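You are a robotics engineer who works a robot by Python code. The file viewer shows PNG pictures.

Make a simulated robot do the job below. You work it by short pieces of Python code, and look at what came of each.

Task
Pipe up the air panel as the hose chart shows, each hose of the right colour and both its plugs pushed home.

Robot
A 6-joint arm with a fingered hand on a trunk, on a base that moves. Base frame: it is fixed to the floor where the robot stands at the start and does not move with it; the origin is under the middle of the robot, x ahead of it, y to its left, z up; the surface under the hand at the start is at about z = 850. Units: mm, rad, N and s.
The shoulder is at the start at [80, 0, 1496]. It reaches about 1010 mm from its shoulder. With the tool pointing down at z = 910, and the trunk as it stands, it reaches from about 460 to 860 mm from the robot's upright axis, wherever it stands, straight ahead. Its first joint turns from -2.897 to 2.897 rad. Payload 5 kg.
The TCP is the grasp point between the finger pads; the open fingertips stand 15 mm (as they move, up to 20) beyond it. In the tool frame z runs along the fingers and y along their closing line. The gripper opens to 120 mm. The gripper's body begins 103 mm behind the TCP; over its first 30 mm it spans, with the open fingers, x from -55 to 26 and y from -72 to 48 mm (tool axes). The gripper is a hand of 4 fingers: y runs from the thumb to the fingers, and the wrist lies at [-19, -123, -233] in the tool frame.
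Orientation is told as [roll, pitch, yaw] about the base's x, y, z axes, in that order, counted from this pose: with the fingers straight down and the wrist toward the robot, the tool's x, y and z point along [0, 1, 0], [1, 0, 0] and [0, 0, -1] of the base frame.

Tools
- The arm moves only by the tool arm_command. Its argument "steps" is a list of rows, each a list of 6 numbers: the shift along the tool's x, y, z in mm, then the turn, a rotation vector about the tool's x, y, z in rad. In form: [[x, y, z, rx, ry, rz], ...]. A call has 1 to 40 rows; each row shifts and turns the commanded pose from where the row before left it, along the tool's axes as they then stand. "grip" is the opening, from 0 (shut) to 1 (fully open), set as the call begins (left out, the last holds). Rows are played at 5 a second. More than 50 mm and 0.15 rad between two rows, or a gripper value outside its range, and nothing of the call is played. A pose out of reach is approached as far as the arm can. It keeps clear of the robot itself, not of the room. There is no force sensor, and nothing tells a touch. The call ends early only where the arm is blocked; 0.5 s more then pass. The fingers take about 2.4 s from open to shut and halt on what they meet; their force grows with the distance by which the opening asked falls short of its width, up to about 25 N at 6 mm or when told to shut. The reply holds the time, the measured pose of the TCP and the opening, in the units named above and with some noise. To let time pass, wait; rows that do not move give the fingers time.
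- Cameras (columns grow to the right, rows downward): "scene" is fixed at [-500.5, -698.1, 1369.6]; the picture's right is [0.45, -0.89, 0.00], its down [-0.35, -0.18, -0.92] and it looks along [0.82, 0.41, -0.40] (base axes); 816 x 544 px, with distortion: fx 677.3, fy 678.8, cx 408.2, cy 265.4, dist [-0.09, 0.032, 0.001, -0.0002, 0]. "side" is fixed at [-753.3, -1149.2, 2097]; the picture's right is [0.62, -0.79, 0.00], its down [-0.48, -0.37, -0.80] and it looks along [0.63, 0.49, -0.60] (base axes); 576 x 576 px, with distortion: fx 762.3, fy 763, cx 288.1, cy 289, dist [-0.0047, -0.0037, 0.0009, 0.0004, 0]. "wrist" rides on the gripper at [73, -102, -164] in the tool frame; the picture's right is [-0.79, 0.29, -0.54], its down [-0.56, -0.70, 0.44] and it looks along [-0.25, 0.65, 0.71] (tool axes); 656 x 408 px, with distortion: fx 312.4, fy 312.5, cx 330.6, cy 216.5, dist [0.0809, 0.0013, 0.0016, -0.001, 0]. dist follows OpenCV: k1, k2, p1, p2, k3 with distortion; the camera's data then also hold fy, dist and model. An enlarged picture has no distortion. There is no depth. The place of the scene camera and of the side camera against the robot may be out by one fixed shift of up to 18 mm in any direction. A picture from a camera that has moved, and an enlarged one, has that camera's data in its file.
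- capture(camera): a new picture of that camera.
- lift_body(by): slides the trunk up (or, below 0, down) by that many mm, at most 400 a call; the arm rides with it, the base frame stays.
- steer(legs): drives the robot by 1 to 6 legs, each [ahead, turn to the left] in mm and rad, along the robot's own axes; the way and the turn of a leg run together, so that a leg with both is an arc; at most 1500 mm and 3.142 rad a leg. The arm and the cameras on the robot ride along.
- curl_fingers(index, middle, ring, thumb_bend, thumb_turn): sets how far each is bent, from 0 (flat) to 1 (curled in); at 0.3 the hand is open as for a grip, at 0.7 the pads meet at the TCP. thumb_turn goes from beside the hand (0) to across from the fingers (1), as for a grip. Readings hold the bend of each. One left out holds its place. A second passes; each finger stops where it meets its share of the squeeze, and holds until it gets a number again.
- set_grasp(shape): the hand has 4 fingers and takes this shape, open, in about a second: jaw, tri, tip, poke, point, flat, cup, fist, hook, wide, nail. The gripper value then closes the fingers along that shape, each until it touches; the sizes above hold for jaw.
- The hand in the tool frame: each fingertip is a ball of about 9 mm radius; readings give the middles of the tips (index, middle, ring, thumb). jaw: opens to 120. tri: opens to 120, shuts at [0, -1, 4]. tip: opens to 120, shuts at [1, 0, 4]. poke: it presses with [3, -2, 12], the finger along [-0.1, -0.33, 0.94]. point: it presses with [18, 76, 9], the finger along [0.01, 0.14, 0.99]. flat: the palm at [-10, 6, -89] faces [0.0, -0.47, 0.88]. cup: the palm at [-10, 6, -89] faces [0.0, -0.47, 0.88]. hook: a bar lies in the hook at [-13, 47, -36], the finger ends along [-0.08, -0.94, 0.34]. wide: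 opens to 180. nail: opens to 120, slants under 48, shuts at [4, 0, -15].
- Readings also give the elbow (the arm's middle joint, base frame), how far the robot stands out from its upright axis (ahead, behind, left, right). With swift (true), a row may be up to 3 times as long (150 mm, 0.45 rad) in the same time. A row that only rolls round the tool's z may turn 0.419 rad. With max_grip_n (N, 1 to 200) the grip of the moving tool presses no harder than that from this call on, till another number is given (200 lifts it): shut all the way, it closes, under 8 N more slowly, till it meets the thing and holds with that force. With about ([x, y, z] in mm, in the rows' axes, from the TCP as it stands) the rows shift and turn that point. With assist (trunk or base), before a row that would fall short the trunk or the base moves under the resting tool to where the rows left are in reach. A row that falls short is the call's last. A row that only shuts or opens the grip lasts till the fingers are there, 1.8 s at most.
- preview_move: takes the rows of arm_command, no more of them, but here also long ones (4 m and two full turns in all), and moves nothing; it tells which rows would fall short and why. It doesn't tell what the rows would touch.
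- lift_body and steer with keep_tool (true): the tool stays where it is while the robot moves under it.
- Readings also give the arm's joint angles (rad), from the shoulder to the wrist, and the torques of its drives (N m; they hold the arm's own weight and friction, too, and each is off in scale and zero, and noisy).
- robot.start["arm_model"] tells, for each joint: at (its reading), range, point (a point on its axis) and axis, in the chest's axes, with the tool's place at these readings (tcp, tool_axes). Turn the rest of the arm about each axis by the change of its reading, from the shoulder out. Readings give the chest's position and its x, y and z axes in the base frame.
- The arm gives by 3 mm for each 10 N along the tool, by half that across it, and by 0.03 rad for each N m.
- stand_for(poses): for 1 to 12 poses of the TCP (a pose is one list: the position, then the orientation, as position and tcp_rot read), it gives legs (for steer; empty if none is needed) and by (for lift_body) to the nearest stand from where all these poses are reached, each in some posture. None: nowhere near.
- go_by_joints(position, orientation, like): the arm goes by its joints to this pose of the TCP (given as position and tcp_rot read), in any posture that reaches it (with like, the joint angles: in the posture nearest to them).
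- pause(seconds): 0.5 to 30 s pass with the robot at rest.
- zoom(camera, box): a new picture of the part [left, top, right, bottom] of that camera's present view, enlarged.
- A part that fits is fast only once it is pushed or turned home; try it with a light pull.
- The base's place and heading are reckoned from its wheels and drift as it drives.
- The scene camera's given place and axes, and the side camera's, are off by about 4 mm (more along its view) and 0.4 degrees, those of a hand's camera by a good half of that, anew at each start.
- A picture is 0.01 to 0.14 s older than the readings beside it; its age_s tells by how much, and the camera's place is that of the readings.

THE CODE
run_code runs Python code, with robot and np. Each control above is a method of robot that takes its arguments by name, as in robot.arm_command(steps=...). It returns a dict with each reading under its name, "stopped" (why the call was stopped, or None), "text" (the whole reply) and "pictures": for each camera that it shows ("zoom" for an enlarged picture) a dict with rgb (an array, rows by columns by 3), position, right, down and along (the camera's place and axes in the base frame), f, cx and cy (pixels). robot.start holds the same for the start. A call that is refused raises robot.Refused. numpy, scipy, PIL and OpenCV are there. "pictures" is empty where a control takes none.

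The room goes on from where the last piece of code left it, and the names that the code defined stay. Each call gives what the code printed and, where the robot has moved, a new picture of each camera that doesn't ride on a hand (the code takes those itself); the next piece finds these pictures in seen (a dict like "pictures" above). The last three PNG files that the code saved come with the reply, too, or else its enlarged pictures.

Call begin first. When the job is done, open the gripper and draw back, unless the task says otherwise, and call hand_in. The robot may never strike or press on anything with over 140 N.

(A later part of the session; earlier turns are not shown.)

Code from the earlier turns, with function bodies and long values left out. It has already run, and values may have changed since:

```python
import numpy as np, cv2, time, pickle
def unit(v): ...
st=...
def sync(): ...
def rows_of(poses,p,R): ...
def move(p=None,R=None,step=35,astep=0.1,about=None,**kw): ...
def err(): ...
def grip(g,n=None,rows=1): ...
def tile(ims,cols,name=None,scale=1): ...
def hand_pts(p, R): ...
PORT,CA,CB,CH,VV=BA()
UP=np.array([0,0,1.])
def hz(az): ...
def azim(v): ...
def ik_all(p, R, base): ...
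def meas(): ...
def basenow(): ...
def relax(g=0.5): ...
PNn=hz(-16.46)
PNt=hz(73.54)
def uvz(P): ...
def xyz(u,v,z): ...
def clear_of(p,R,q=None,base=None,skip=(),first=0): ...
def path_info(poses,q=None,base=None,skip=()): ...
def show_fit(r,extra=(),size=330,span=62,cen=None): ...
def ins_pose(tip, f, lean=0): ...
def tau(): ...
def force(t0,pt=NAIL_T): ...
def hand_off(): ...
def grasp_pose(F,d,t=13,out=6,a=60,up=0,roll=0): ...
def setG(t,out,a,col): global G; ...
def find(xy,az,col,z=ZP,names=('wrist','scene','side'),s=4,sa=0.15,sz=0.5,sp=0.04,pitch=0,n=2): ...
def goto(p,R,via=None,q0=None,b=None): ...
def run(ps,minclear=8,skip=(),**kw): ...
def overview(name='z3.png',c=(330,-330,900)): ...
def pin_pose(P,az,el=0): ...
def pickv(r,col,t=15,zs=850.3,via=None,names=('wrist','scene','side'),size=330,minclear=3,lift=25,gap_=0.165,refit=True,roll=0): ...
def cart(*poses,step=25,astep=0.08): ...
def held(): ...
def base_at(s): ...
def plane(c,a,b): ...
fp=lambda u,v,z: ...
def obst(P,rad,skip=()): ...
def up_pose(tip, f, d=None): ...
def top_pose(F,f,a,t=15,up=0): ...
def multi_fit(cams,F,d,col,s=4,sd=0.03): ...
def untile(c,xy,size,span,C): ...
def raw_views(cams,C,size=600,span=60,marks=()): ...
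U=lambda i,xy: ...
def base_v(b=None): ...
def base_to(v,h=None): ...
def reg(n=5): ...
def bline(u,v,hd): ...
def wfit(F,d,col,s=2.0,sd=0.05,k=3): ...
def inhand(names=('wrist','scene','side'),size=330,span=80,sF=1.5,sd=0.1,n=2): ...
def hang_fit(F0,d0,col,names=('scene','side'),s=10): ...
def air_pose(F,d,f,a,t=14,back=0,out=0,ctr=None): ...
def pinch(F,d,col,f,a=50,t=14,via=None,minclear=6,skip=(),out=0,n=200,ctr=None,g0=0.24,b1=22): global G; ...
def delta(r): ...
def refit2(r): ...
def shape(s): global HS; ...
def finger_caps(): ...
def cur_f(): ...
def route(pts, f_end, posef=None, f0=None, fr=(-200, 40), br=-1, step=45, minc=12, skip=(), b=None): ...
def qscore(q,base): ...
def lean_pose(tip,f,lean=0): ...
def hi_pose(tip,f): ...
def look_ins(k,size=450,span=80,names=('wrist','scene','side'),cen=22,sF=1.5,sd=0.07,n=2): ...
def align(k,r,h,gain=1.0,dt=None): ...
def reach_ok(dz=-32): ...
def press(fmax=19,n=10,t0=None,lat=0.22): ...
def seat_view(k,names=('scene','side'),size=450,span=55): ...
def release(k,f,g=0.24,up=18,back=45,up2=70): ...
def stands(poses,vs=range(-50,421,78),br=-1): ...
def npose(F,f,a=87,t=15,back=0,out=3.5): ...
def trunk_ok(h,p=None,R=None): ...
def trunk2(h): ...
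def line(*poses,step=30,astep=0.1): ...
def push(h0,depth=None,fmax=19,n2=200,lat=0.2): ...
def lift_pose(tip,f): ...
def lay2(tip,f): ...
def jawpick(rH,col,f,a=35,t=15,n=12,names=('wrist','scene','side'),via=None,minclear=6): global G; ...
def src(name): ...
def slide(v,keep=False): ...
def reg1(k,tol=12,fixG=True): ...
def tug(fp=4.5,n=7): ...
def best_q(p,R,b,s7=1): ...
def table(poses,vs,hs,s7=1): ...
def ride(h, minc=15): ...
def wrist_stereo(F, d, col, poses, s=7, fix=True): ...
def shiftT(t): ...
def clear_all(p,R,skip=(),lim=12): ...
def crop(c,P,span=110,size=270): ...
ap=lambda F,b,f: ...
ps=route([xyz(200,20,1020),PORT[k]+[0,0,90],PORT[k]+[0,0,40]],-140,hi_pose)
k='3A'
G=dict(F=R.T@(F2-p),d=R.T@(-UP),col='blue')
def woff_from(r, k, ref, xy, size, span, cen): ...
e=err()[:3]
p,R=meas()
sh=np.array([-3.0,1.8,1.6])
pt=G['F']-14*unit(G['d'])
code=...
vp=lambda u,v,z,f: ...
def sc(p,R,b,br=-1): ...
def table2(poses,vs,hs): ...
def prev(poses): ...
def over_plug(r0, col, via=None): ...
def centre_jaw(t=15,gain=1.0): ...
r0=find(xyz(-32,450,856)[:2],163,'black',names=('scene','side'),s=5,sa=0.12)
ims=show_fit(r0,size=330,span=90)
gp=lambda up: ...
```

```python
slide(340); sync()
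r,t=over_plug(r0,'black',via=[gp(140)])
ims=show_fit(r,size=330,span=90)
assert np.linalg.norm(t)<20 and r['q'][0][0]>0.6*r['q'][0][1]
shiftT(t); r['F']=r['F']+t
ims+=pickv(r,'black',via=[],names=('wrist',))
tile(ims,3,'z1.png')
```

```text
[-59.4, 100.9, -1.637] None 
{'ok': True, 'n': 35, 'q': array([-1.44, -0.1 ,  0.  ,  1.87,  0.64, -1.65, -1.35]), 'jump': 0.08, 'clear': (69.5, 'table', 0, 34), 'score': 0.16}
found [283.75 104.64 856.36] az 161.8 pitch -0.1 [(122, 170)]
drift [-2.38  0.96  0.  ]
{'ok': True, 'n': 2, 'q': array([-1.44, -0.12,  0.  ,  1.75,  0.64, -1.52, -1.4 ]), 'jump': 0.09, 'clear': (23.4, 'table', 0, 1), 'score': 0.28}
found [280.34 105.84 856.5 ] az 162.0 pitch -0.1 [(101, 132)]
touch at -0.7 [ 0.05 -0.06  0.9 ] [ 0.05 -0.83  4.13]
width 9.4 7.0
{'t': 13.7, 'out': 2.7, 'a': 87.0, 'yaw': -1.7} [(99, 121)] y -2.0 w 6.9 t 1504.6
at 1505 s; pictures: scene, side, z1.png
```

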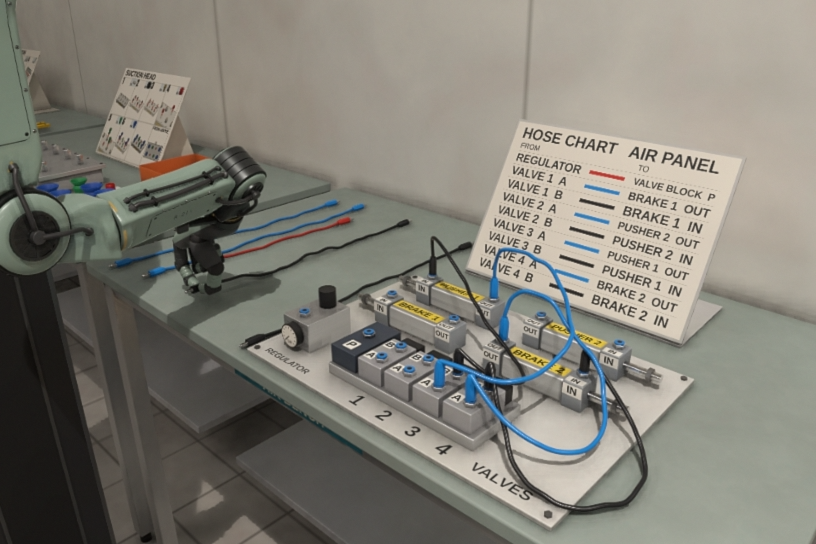

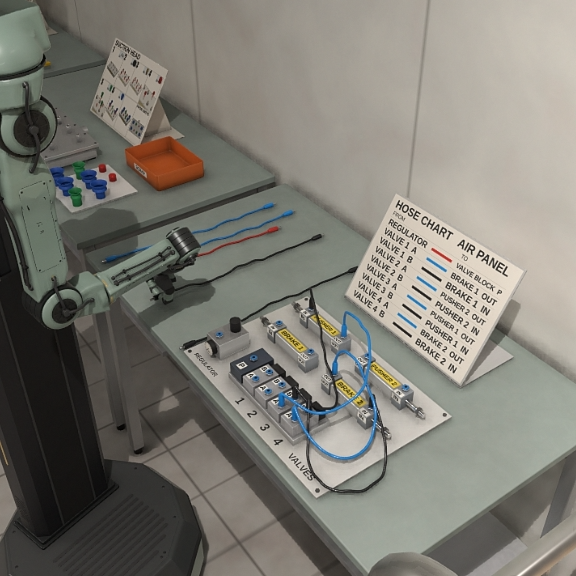

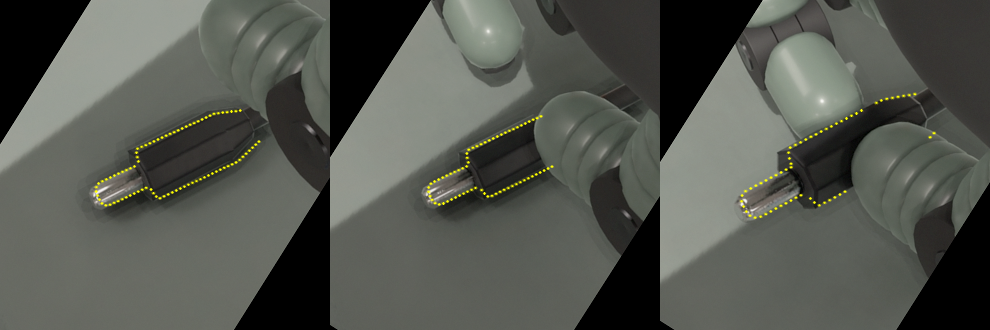

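```python
run(cart(vp(-130,415,885,-18),vp(-207,405,880,-18),vp(-206,405,850,-18),step=18))
grip(0.25,n=200,rows=6); move(st.p+[0,0,70],step=20); shape('jaw'); grip(0.24,rows=1); robot.pause(seconds=1.5)
rH=hang_fit(xyz(-163,402,765),unit(-UP*0.8-0.6*PNn),'black',s=10)
tile(show_fit(rH,size=400,span=120),2,'z1.png')
```

```text
{'ok': True, 'n': 12, 'q': array([-1.38, -0.48,  0.  ,  1.93,  0.65, -1.43, -1.51]), 'jump': 0.05, 'clear': (24.5, 'table', 0, 0), 'score': 0.21}
[144.27 125.16 777.3 ] [-169.03  416.09  777.3 ] [-0.66  0.21 -0.72] [(139, 188), (130, 164)]
at 1517 s; pictures: scene, side, z1.png
```

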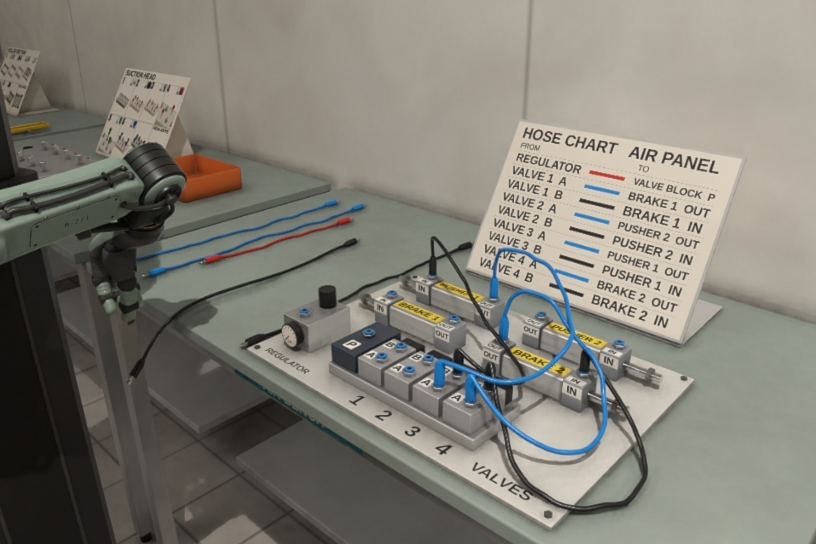

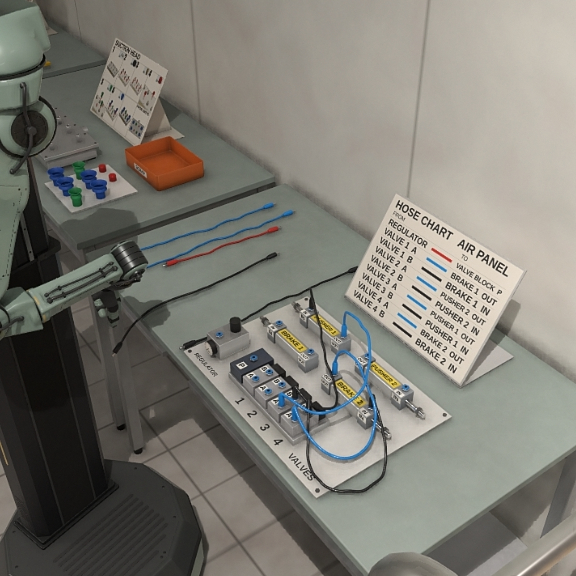

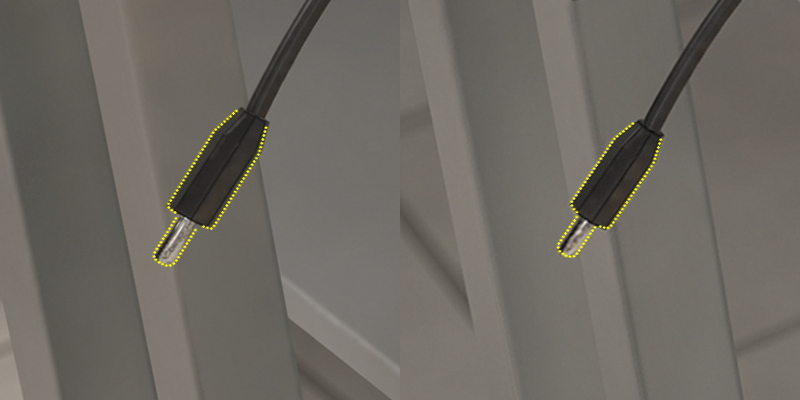

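```python
F,d=rH['F'],rH['d']
for a_ in (35,40):
  for f in (-20,-30):
    ap=lambda F,b:air_pose(F,d,f,a_,15,b,0,np.array([-1.8,0,4.5]))
    i=path_info(line(ap(F-12*PNn,100),ap(F,45),ap(F,0)))
    print(a_,f,clear_of(*ap(F,0)),{k_:x for k_,x in i.items() if k_ in('clear','score','jump')},prev(line(ap(F-12*PNn,100),ap(F,45),ap(F,0)))[:30])
```

```text
35 -20 (12.2, 'table', 21) {'jump': 0.09, 'clear': (9.2, 'table', 21, 4), 'score': 0.25} every row is in reach
fingerti
35 -30 (5.5, 'table', 21) {'jump': 0.18, 'clear': (1.5, 'table', 21, 5), 'score': 0.33} every row is in reach
fingerti
40 -20 (16.4, 'table', 21) {'jump': 0.12, 'clear': (16.2, 'table', 21, 3), 'score': 0.27} every row is in reach
fingerti
40 -30 (9.5, 'table', 21) {'jump': 0.19, 'clear': (7.5, 'table', 21, 5), 'score': 0.33} every row is in reach
fingerti
at 1517 s; pictures: scene, side
```

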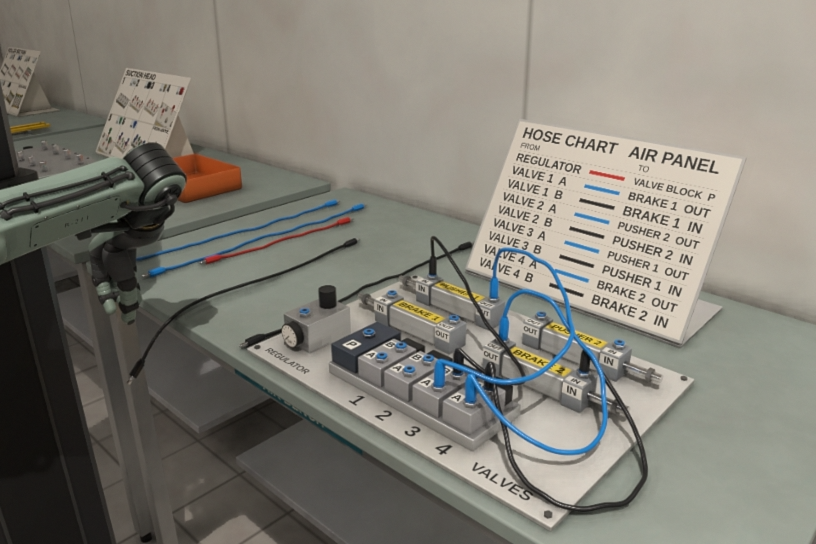

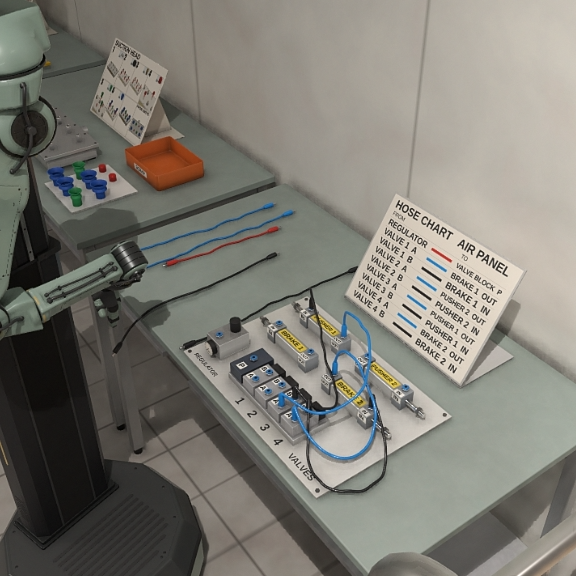

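```python
ap=lambda F,b:air_pose(F,d,-18,38,15,b,0,np.array([-1.8,0,4.5]))
ims=jawpick(rH,'black',-18,a=38,via=[ap(F-12*PNn,90)])
tile(ims,4,'z1.png')
```

```text
{'ok': True, 'n': 3, 'q': array([-1.43, -0.39,  0.  ,  1.88,  0.64, -1.49, -1.44]), 'jump': 0.12, 'clear': (16.9, 'table', 11, 2), 'score': 0.24}
shift [-2.73  0.49 -1.04] [(118, 137)]
G [ 2.27  2.41 16.22] a 38.8 yaw -0.6 [(95, 127), (69, 99), (12, 81)] w 29.0
centre [-7.13  2.56  4.53]
4.4 [[7.9, 10.6, 4.5], [-13.7, 6.8, 4.4], [-36.0, 4.4, -0.2], [-0.3, -14.5, 3.1]]
G [ 6.36 -4.39 15.56] a 34.5 yaw -10.7 [(62, 93), (76, 107), (70, 87)] w 4.4
at 1524 s; pictures: scene, side, z1.png
```

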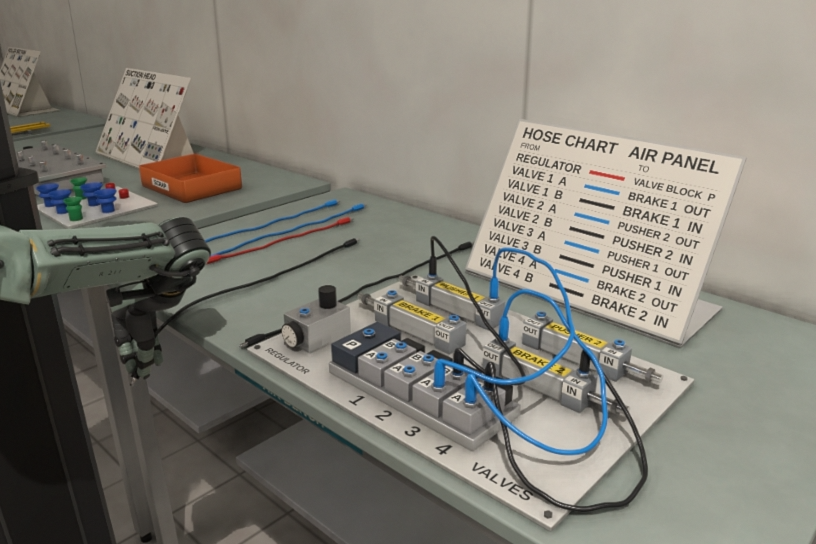

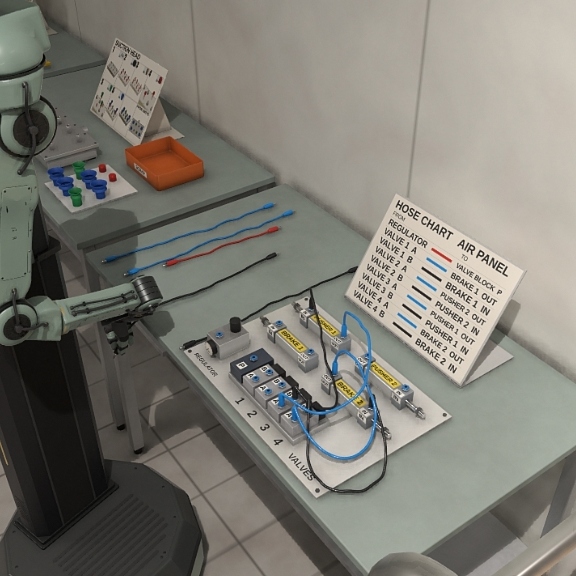

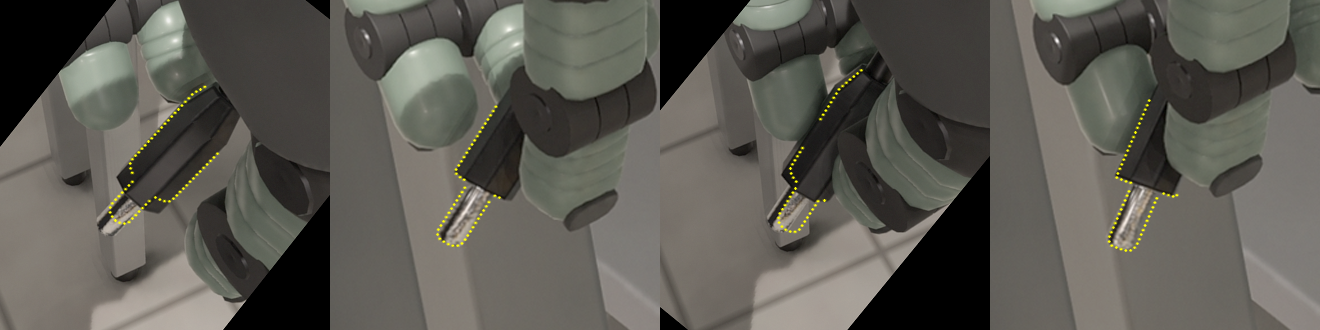

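```python
r=wfit(st.p+st.R@np.array([8,-2,16.5]),st.R@unit(G['d']),'black'); p,R=meas(); print(R.T@(r['F']-p),R.T@r['d'],r['q'])
G['F']=np.array([7.5,-2,16.5])
run(line((st.p+[0,0,60]-10*PNn,st.R),(st.p+[0,0,115]-5*PNn,st.R),(st.p+[0,0,175]+115*PNn-30*PNt,st.R)))
trunk2(1556); sync()
print([sc(st.p,st.R,base_to(v)[0]) for v in range(340,661,40)])
```

```text
[ 7.69 -4.19 15.33] [ 0.6  -0.16  0.79] [(75, 95)]
{'ok': True, 'n': 10, 'q': array([-1.29, -0.12,  0.  ,  2.03,  0.68, -1.92, -1.28]), 'jump': 0.08, 'clear': (18.5, 'table', 21, 0), 'score': 0.06}
trunk 1556 (0.06, 242.8)
[0.14, 0.06, -0.0, -0.06, -0.1, -0.13, -0.15, -0.16, -0.15]
at 1528 s; pictures: scene, side, 2878_zoom.png
```

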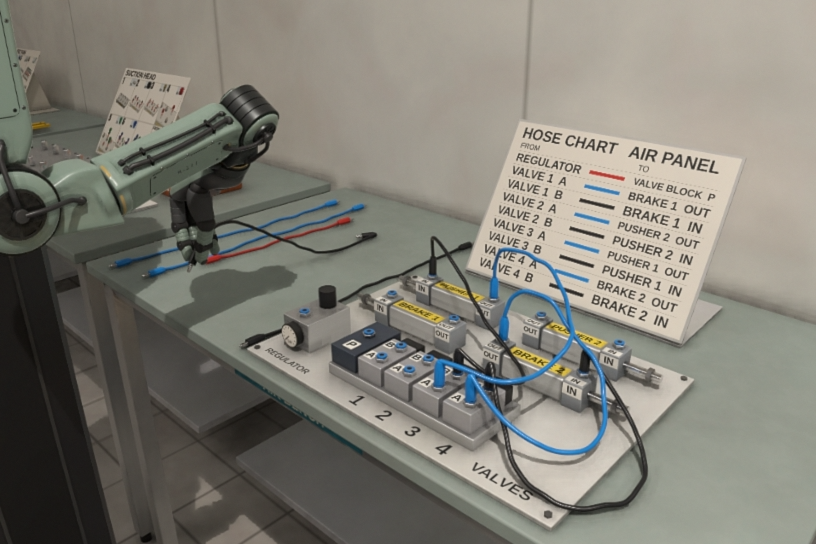

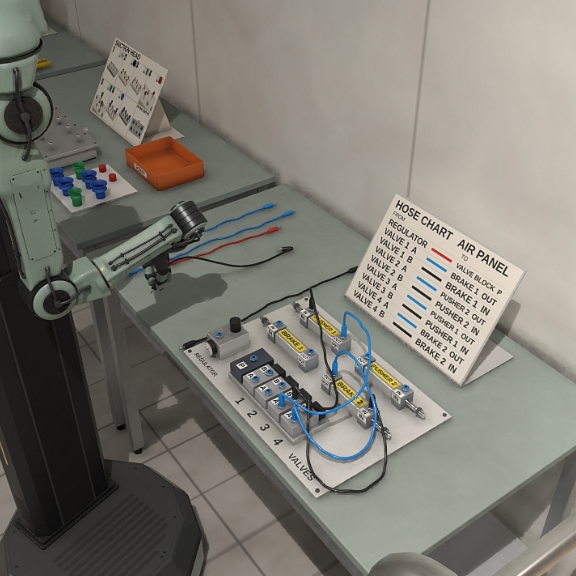

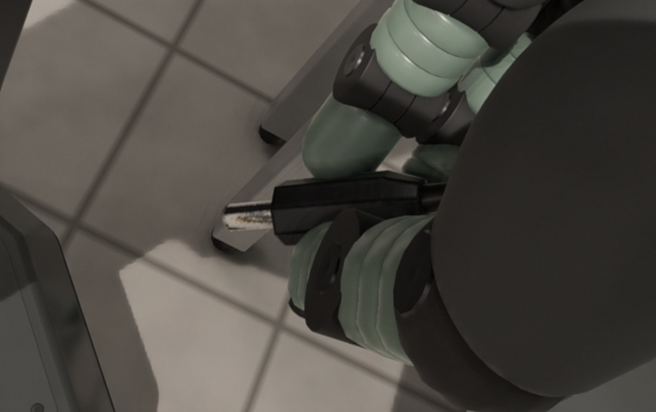

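```python
tip=st.p+st.R@(G['F']+14.1*unit(G['d'])); best=[]
for f in (-20,-35,-50):
    for ln in (-35,-28,-20,-12):
        p,R=lean_pose(tip,f,ln); best.append((min(sc(p,R,base_to(v)[0]) for v in range(340,661,40)),f,ln))
print(sorted(best)[::-1][:5]); s_,f,ln=max(best); assert s_>0.03
run(cart(lean_pose(tip,f,ln)))
slide(640,keep=True); sync()
ps=route([xyz(60,370,1060),xyz(150,360,1200),xyz(150,340,1340)],-100,hi_pose); run(ps)
r=wfit(st.p+st.R@G['F'],st.R@unit(G['d']),'black',sd=0.1); p,R=meas(); print(R.T@(r['F']-p),R.T@r['d'],r['q'],st.r['fingertips']); tile(show_fit(r,size=330,span=90),1,'z1.png')
```

```text
[(0.01, -35, -35), (-0.01, -35, -28), (-0.05, -20, -20), (-0.05, -50, -35), (-0.08, -20, -28)]
Traceback (most recent call last):
  File "code267", line 5, in <module>
    print(sorted(best)[::-1][:5]); s_,f,ln=max(best); assert s_>0.03
                                                             ^^^^^^^
AssertionError
at 1528 s; pictures: none, as the robot has not moved
```

```python
print(uvz(tip)); best=[]
for u in (-60,-20,20,60,100):
  for z in (930,970):
    for f in (-20,-35,-50):
        for ln in (-40,-32,-24,-12):
            p,R=lean_pose(xyz(u,385,z),f,ln); best.append((min(sc(p,R,base_to(v)[0]) for v in range(340,661,45)),u,z,f,ln))
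print(sorted(best)[::-1][:8])
```

```text
[-62.76 383.11 939.89]
[(0.35, 100, 930, -50, -40), (0.31, 100, 930, -35, -24), (0.31, 100, 930, -35, -32), (0.3, 100, 970, -50, -32), (0.3, 100, 970, -50, -40), (0.3, 100, 930, -50, -32), (0.28, 100, 970, -35, -24), (0.28, 100, 930, -20, -12)]
at 1528 s; pictures: none, as the robot has not moved
```

```python
p,R=lean_pose(xyz(70,385,1000),-48,-30); s_=[sc(p,R,base_to(v)[0]) for v in range(340,661,45)]; print(s_); assert min(s_)>0.08
run(cart((p,R)))
slide(640,keep=True); sync()
ps=route([xyz(120,370,1100),xyz(150,360,1200),xyz(150,340,1340)],-100,hi_pose); run(ps)
r=wfit(st.p+st.R@G['F'],st.R@unit(G['d']),'black',sd=0.1); p,R=meas(); print(R.T@(r['F']-p),R.T@r['d'],r['q'],st.r['fingertips']); tile(show_fit(r,size=330,span=90),1,'z1.png')
```

```text
[0.27, 0.29, 0.36, 0.36, 0.31, 0.28, 0.26, 0.25]
{'ok': True, 'n': 9, 'q': array([-1.24, -0.13,  0.  ,  2.09,  0.62, -1.42, -0.93]), 'jump': 0.06, 'clear': (107.6, 'table', 8, 0), 'score': 0.17}
[-38.5, 403.7, -1.635] None 
route f [-50, -60, -70, -80, -90, -100, -100, -100, -100, -100, -100] min 0.25
{'ok': True, 'n': 29, 'q': array([-1.21,  0.36,  0.  ,  2.28, -0.52, -1.4 , -0.9 ]), 'jump': 0.12, 'clear': (168.3, 'table', 1, 0), 'score': 0.25}
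[10.67 -1.42 16.8 ] [ 0.58 -0.23  0.78] [(75, 82)] [[7.9, 10.6, 4.5], [-13.7, 6.8, 4.4], [-35.8, 2.9, 1.2], [-0.6, -13.4, 3.1]]
at 1545 s; pictures: scene, side, z1.png
```

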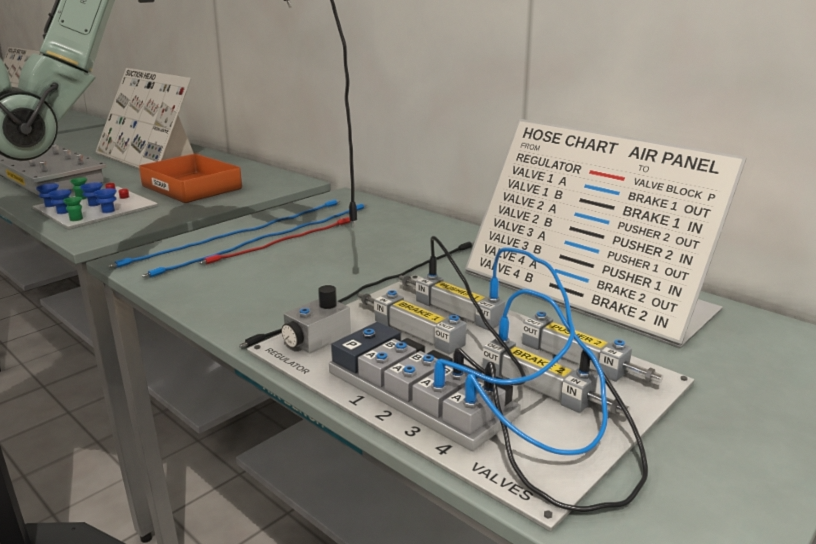

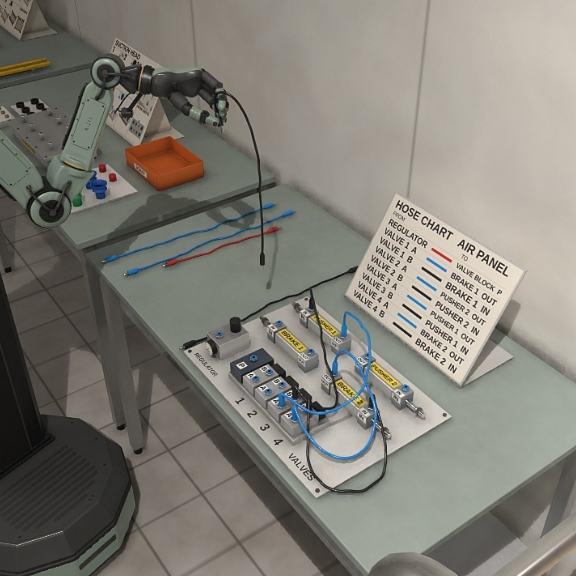

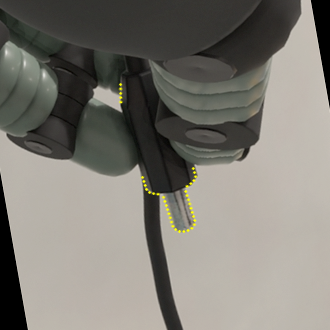

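```python
G['F']=np.array([9,-2.5,16.2]); G['d']=unit(np.array([0.58,-0.2,0.78]))
run(route([xyz(30,260,1340),xyz(-80,150,1340),xyz(-135,70,1335)],-160,hi_pose))
slide(530); sync()
run(route([xyz(-140,-60,1335)],-160,hi_pose))
slide(440); sync()
run(route([xyz(-125,-140,1335)],-160,hi_pose))
robot.pause(seconds=1.5)
run(route([xyz(-115,-140,1110)],-160,hi_pose))
overview(c=xyz(0,-170,920))
k='P2IN'
table2([up_pose(PORT[k]+[0,0,h],-140) for h in (-20,40)],range(100,441,60),range(1466,1557,30))
```

```text
route f [-90, -110, -120, -130, -140, -150, -150, -150, -150, -160, -160, -160] min 0.25
{'ok': True, 'n': 23, 'q': array([-0.7 ,  0.4 ,  0.  ,  2.15, -1.03, -1.49, -0.64]), 'jump': 0.09, 'clear': (289.6, 'table', 23, 2), 'score': 0.25}
[-43.7, 296.7, -1.638] None 
route f [-150, -160] min 0.25
{'ok': True, 'n': 2, 'q': array([-0.6 ,  0.38,  0.  ,  2.18, -0.94, -1.45, -0.68]), 'jump': 0.05, 'clear': (296.6, 'table', 23, 0), 'score': 0.35}
[-53.4, 201.1, -1.634] None 
route f [-150, -160] min 0.25
{'ok': True, 'n': 1, 'q': array([-0.62,  0.35,  0.  ,  2.24, -0.96, -1.48, -0.7 ]), 'jump': 0.06, 'clear': (268.0, 'box3', 23, 0), 'score': 0.3}
route f [-150, -160, -160, -160, -160, -160, -160] min 0.25
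{'ok': True, 'n': 12, 'q': array([-0.51,  0.09,  0.  ,  2.  , -0.77, -1.21, -0.18]), 'jump': 0.05, 'clear': (195.3, '4A', 0, 11), 'score': 0.32}
        1466   1496   1526   1556
100     0.05   0.20   0.35   0.50
160     0.09   0.24   0.39   0.54
220     0.15   0.31   0.45   0.61
280     0.25   0.40   0.55   0.41
340     0.39   0.44   0.25  -9.00
400     0.19  -9.00  -9.00  -9.00
at 1565 s; pictures: scene, side, z3.png
```

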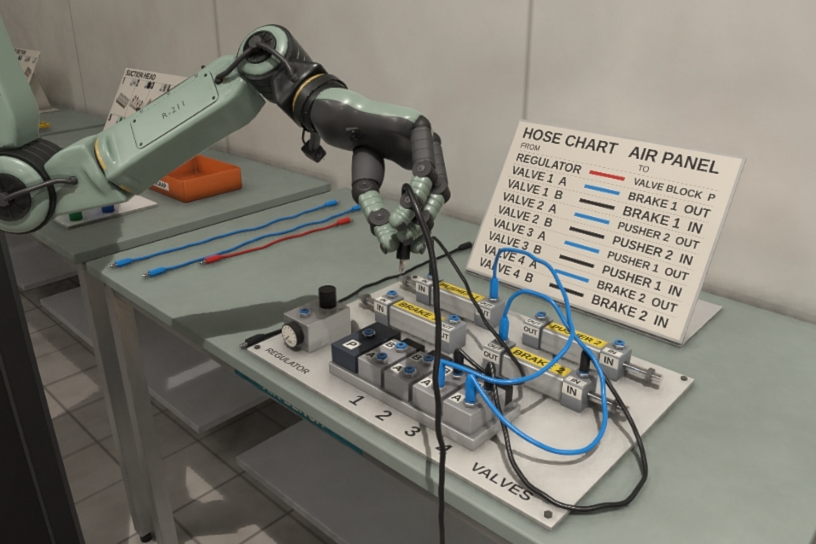

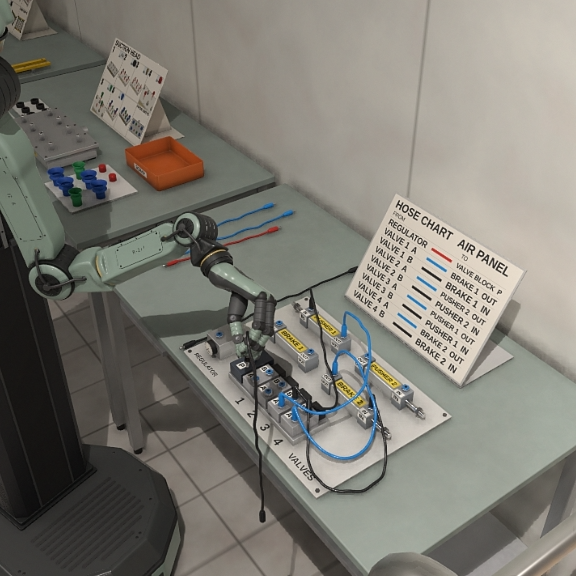

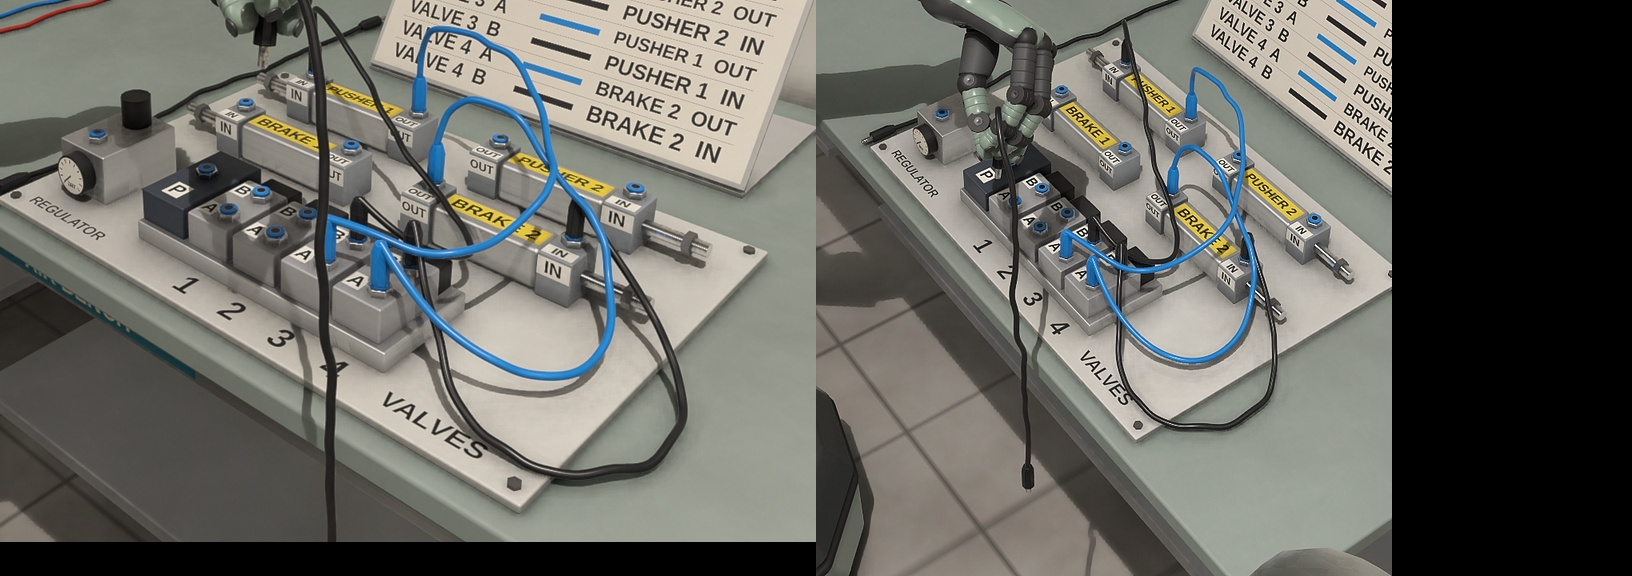

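```python
run(route([xyz(-20,-160,1070),xyz(50,-180,1060)],-160,hi_pose))
slide(240,keep=True); sync()
run(route([xyz(170,-212,1045),PORT[k]+[-8,0,75]],-140,hi_pose),15)
print(clear_all(*up_pose(PORT[k]+[0,0,-14],-140),skip=(k,),lim=40))
reg1(k,tol=28,fixG=False)
r,ims=look_ins(k,cen=55,span=150,sF=2.0,n=3); tile(ims,3,'z1.png')
overview(c=xyz(120,-190,920))
```

```text
route f [-160, -160, -160, -160, -160, -160] min 0.25
{'ok': True, 'n': 10, 'q': array([-0.64,  0.41,  0.  ,  1.43, -0.85, -1.15,  0.15]), 'jump': 0.07, 'clear': (125.7, '4B', 1, 9), 'score': 0.48}
[-69.0, -10.1, -1.64] None 
route f [-160, -160, -160, -160, -160, -150, -140] min 0.25
{'ok': True, 'n': 12, 'q': array([-0.95,  0.36,  0.  ,  1.32, -0.83, -1.01,  0.28]), 'jump': 0.09, 'clear': (86.0, 'B2IN', 1, 10), 'score': 0.44}
[('box12', 1, 10.1), ('box13', 1, 24.3), ('P1OUT', 17, 36.8)]
reg1 shift [15.02  2.76  0.  ]
woff [-0.01  0.    0.  ] True tip-port [ 3.12  4.82 73.25] d [-0.1   0.04 -0.99] [(77, 102), (85, 95), (48, 57)] G [ 8.01 -4.82 17.99] a 33.7 yaw -16.8 w 0.0
at 1576 s; pictures: scene, side, z1.png, z3.png
```

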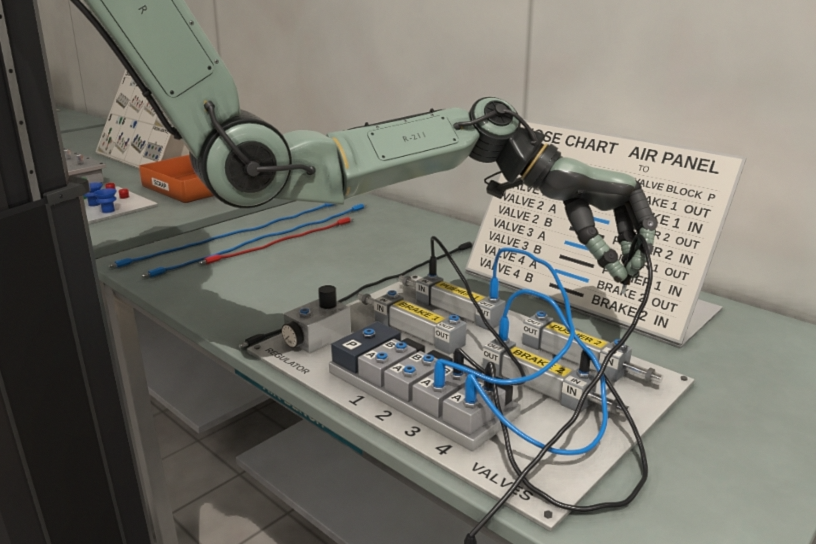

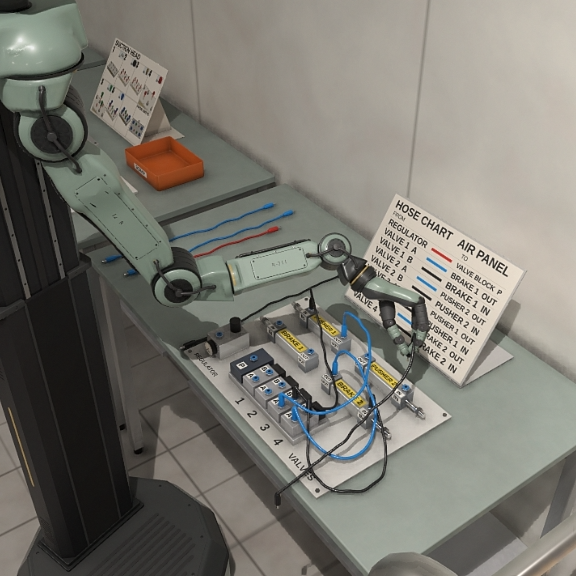

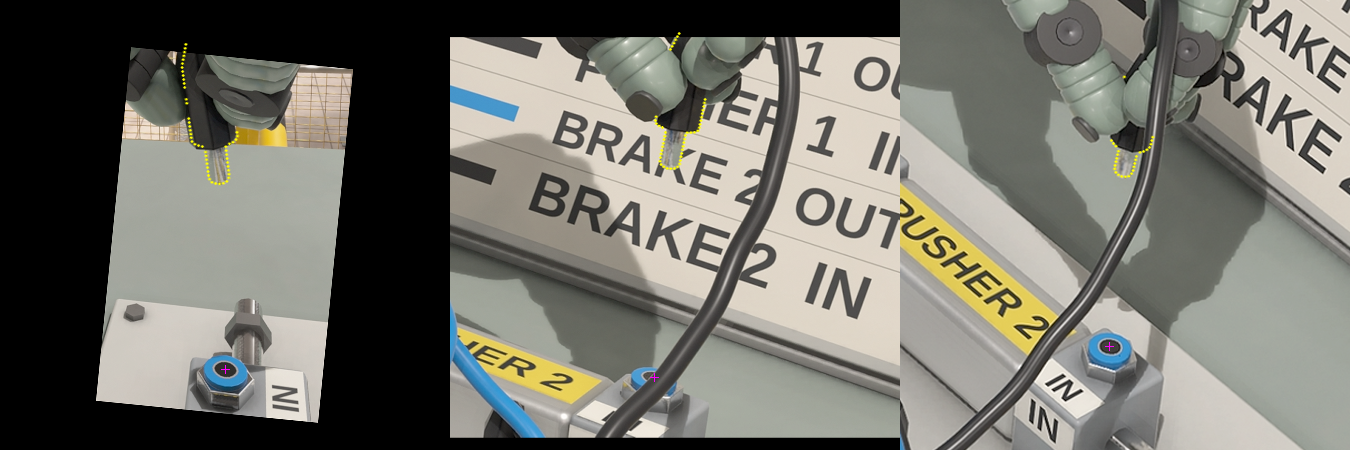

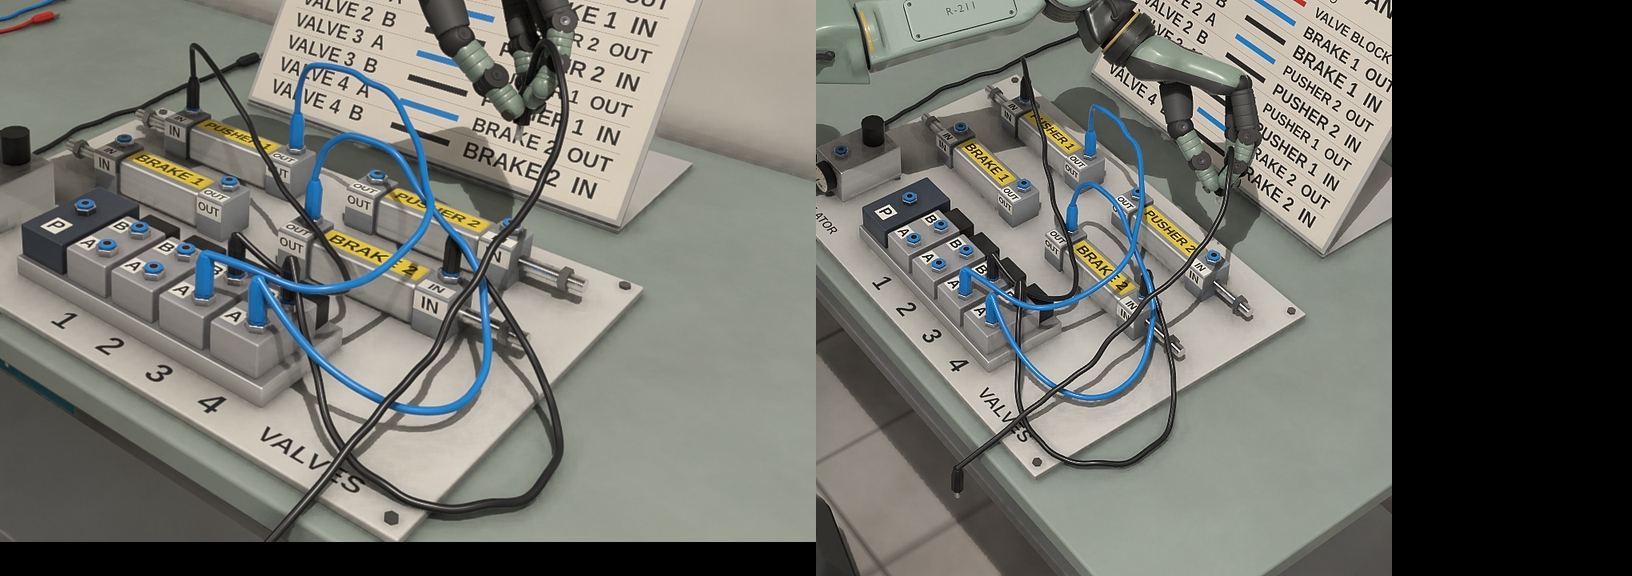

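```python
for f in (-140,-155,-168,-180):
    p,R=up_pose(PORT[k]+[0,0,-14],f); P=hand_pts(p,R)
    print(f,sc(p,R,basenow()),uvz(P[17]).round(),uvz(P[16]).round(),uvz(P[14]).round(),clear_all(p,R,(k,),45))
```

```text
-140 0.55 [238.  -4. 993.] [ 177.  -16. 1088.] [ 231. -116. 1026.] [('box12', 1, 10.1), ('box13', 1, 24.4), ('P1OUT', 17, 36.7)]
-155 0.47 [293.  -5. 993.] [ 230.   -1. 1088.] [ 256. -112. 1026.] [('box12', 1, 10.1), ('box13', 1, 25.3), ('P1OUT', 17, 40.3)]
-168 -9 [338. -18. 993.] [ 279.    0. 1088.] [ 279. -113. 1026.] [('box12', 1, 10.1), ('box13', 1, 26.0)]
-180 -9 [377. -38. 993.] [ 322.   -8. 1088.] [ 299. -119. 1026.] [('box12', 1, 10.1), ('box13', 1, 26.4)]
at 1576 s; pictures: none, as the robot has not moved
```

```python
table2([up_pose(PORT[k]+[0,0,h],-162) for h in (-25,75)],[240],range(1466,1557,15))
trunk2(1515); sync()
run(cart(up_pose(PORT[k]+[0,0,70],-162),up_pose(PORT[k]+[0,0,28],-162)),5,skip=(k,))
reg1(k,tol=8,fixG=False)
r,ims=look_ins(k,cen=28,span=90,sF=1.5,n=3); tile(ims,3,'z1.png')
```

```text
1466   1481   1496   1511   1526   1541   1556
240     0.30   0.37   0.44   0.51   0.43   0.33   0.20
trunk 1515 (0.41, 183.8)
{'ok': True, 'n': 7, 'q': array([-1.01,  0.5 ,  0.  ,  1.05, -1.07, -1.22,  0.77]), 'jump': 0.1, 'clear': (52.1, 'box12', 1, 6), 'score': 0.44}
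port not seen
woff [-1.22  0.82 -0.06] True tip-port [-3.98  1.13 27.68] d [-0.12  0.01 -0.99] [(72, 92), (82, 87), (51, 66)] G [ 7.96 -7.23 19.82] a 27.4 yaw -19.6 w 0.0
at 1580 s; pictures: scene, side, z1.png
```

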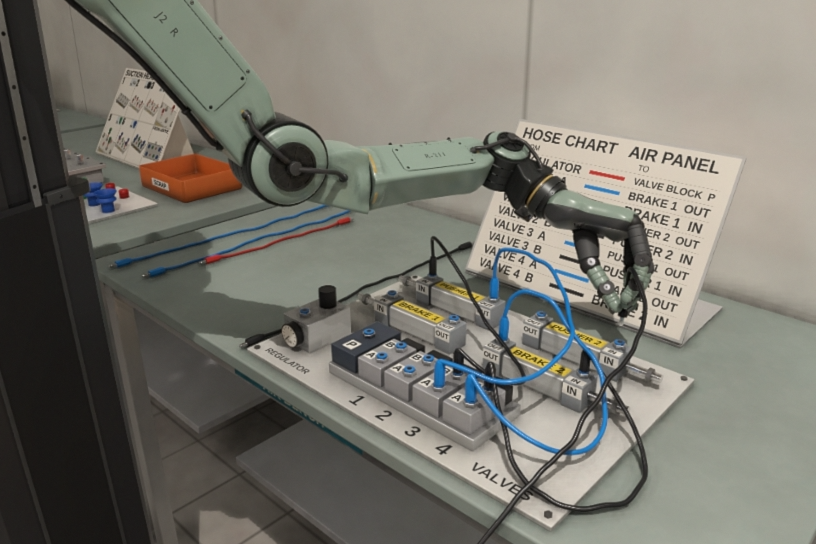

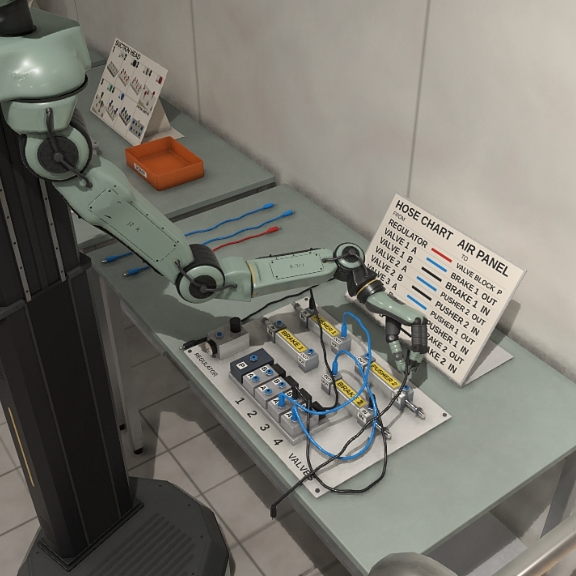

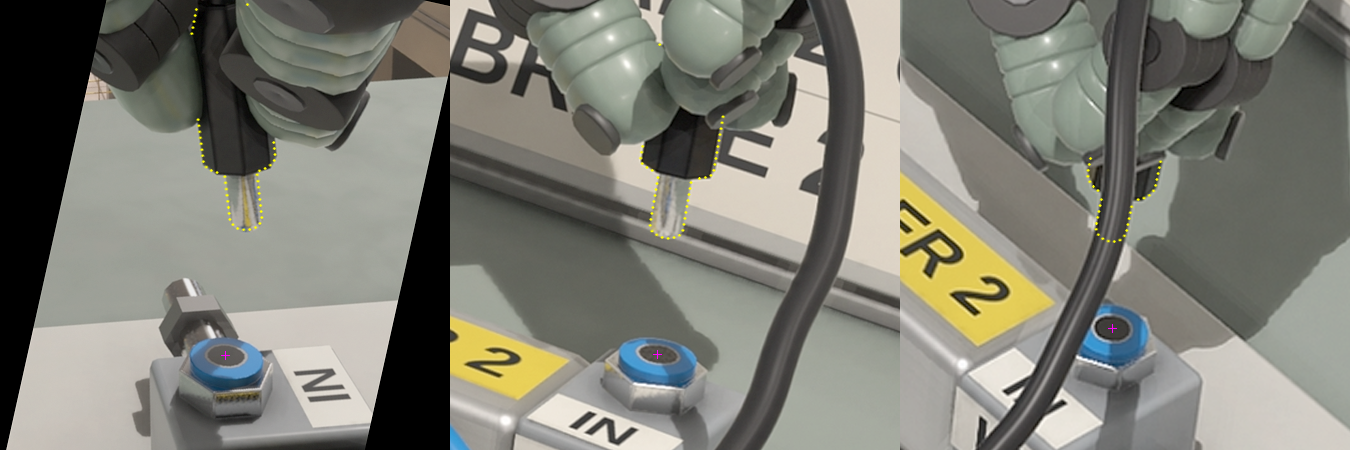

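```python
nm=('wrist','scene')
align(k,r,13,gain=1.0); relax(0.6)
r,ims=look_ins(k,cen=20,span=70,sF=1.2,sd=0.05,names=nm)
assert np.linalg.norm((r['tip']-PORT[k])[:2])<4
align(k,r,4.5,gain=1.0); relax(0.6)
r,ims2=look_ins(k,cen=16,span=60,sF=0.8,sd=0.04,names=nm); print(st.r['fingertips'],reach_ok(),clear_all(st.p-[0,0,19],st.R,(k,),25))
tile(ims+ims2,4,'z1.png')
```

```text
woff [-1.22  0.82 -0.06] False tip-port [-0.74  0.04 13.6 ] d [-0.01 -0.02 -1.  ] [(83, 106), (59, 75)] G [ 6.95 -8.46 17.37] a 26.7 yaw -18.4 w 0.0
woff [-1.22  0.82 -0.06] False tip-port [-1.66 -0.31  4.66] d [ 0.02 -0.07 -1.  ] [(66, 102), (46, 74)] G [ 5.56 -8.11 17.13] a 27.2 yaw -14.3 w 0.0
[[9.2, 8.6, 6.3], [-15.1, 2.2, 5.0], [-36.1, 2.4, 0.4], [-4.1, -14.2, 5.3]] True [('box12', 1, 9.1), ('box13', 1, 23.8)]
at 1584 s; pictures: scene, side, z1.png
```

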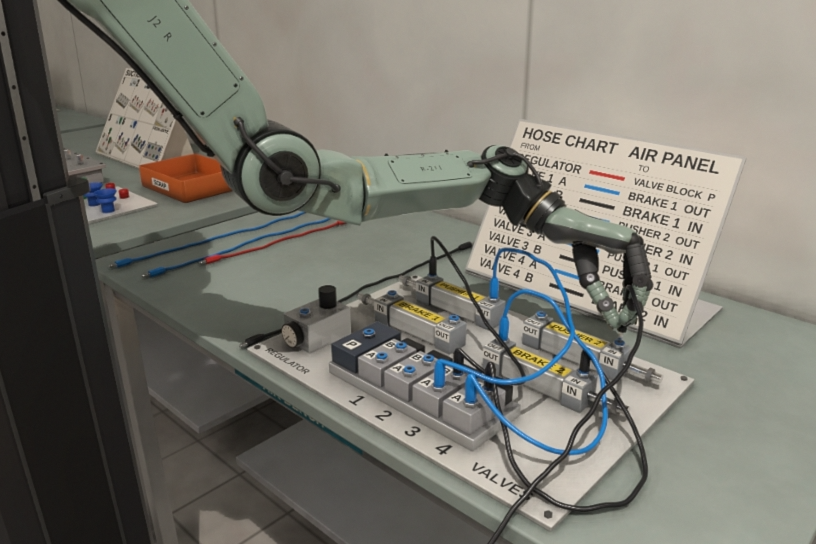

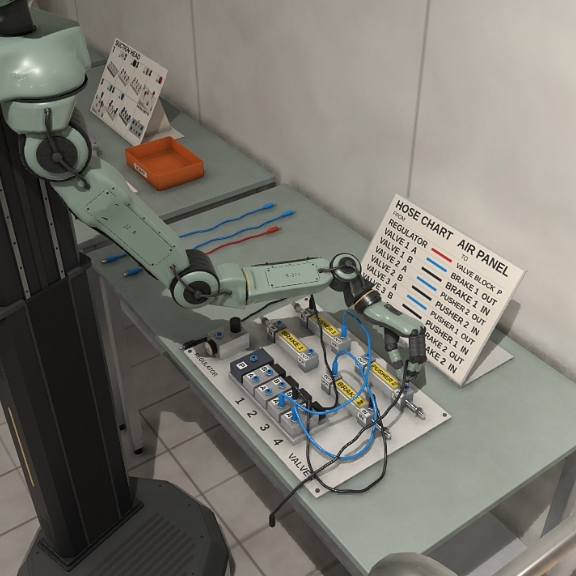

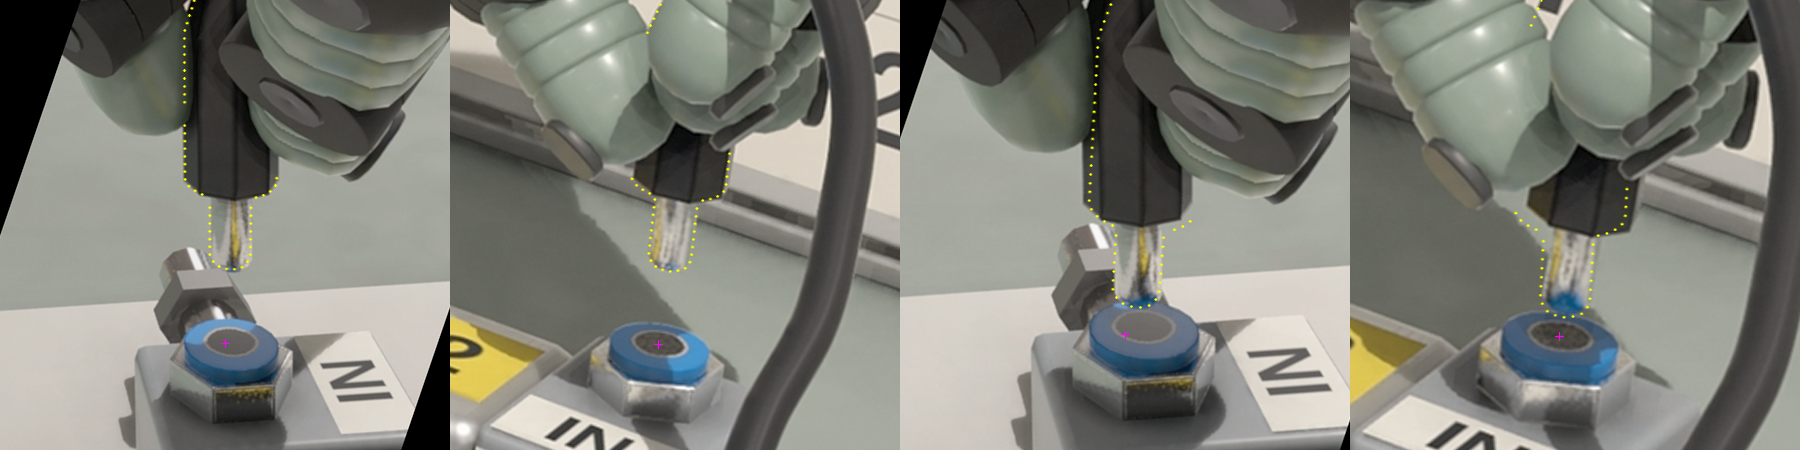

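```python
r2=woff_from(r,k,k,(243.5,326.5),450,60,16)
r0=dict(F=r2['F'],d=-UP,cams=r2['cams'],caps=())
tile(show_fit(r2,[PORT[k]],size=450,span=60,cen=PORT[k]+[0,0,16])+show_fit(r0,[PORT[k]],size=450,span=60,cen=PORT[k]+[0,0,16]),4,'z1.png')
```

```text
off [ 2.34 -0.72 -0.96] tip [1.22 0.01 6.01] [ 0.05 -0.06 -1.  ] [(67, 106), (43, 69)]
at 1584 s; pictures: z1.png
```

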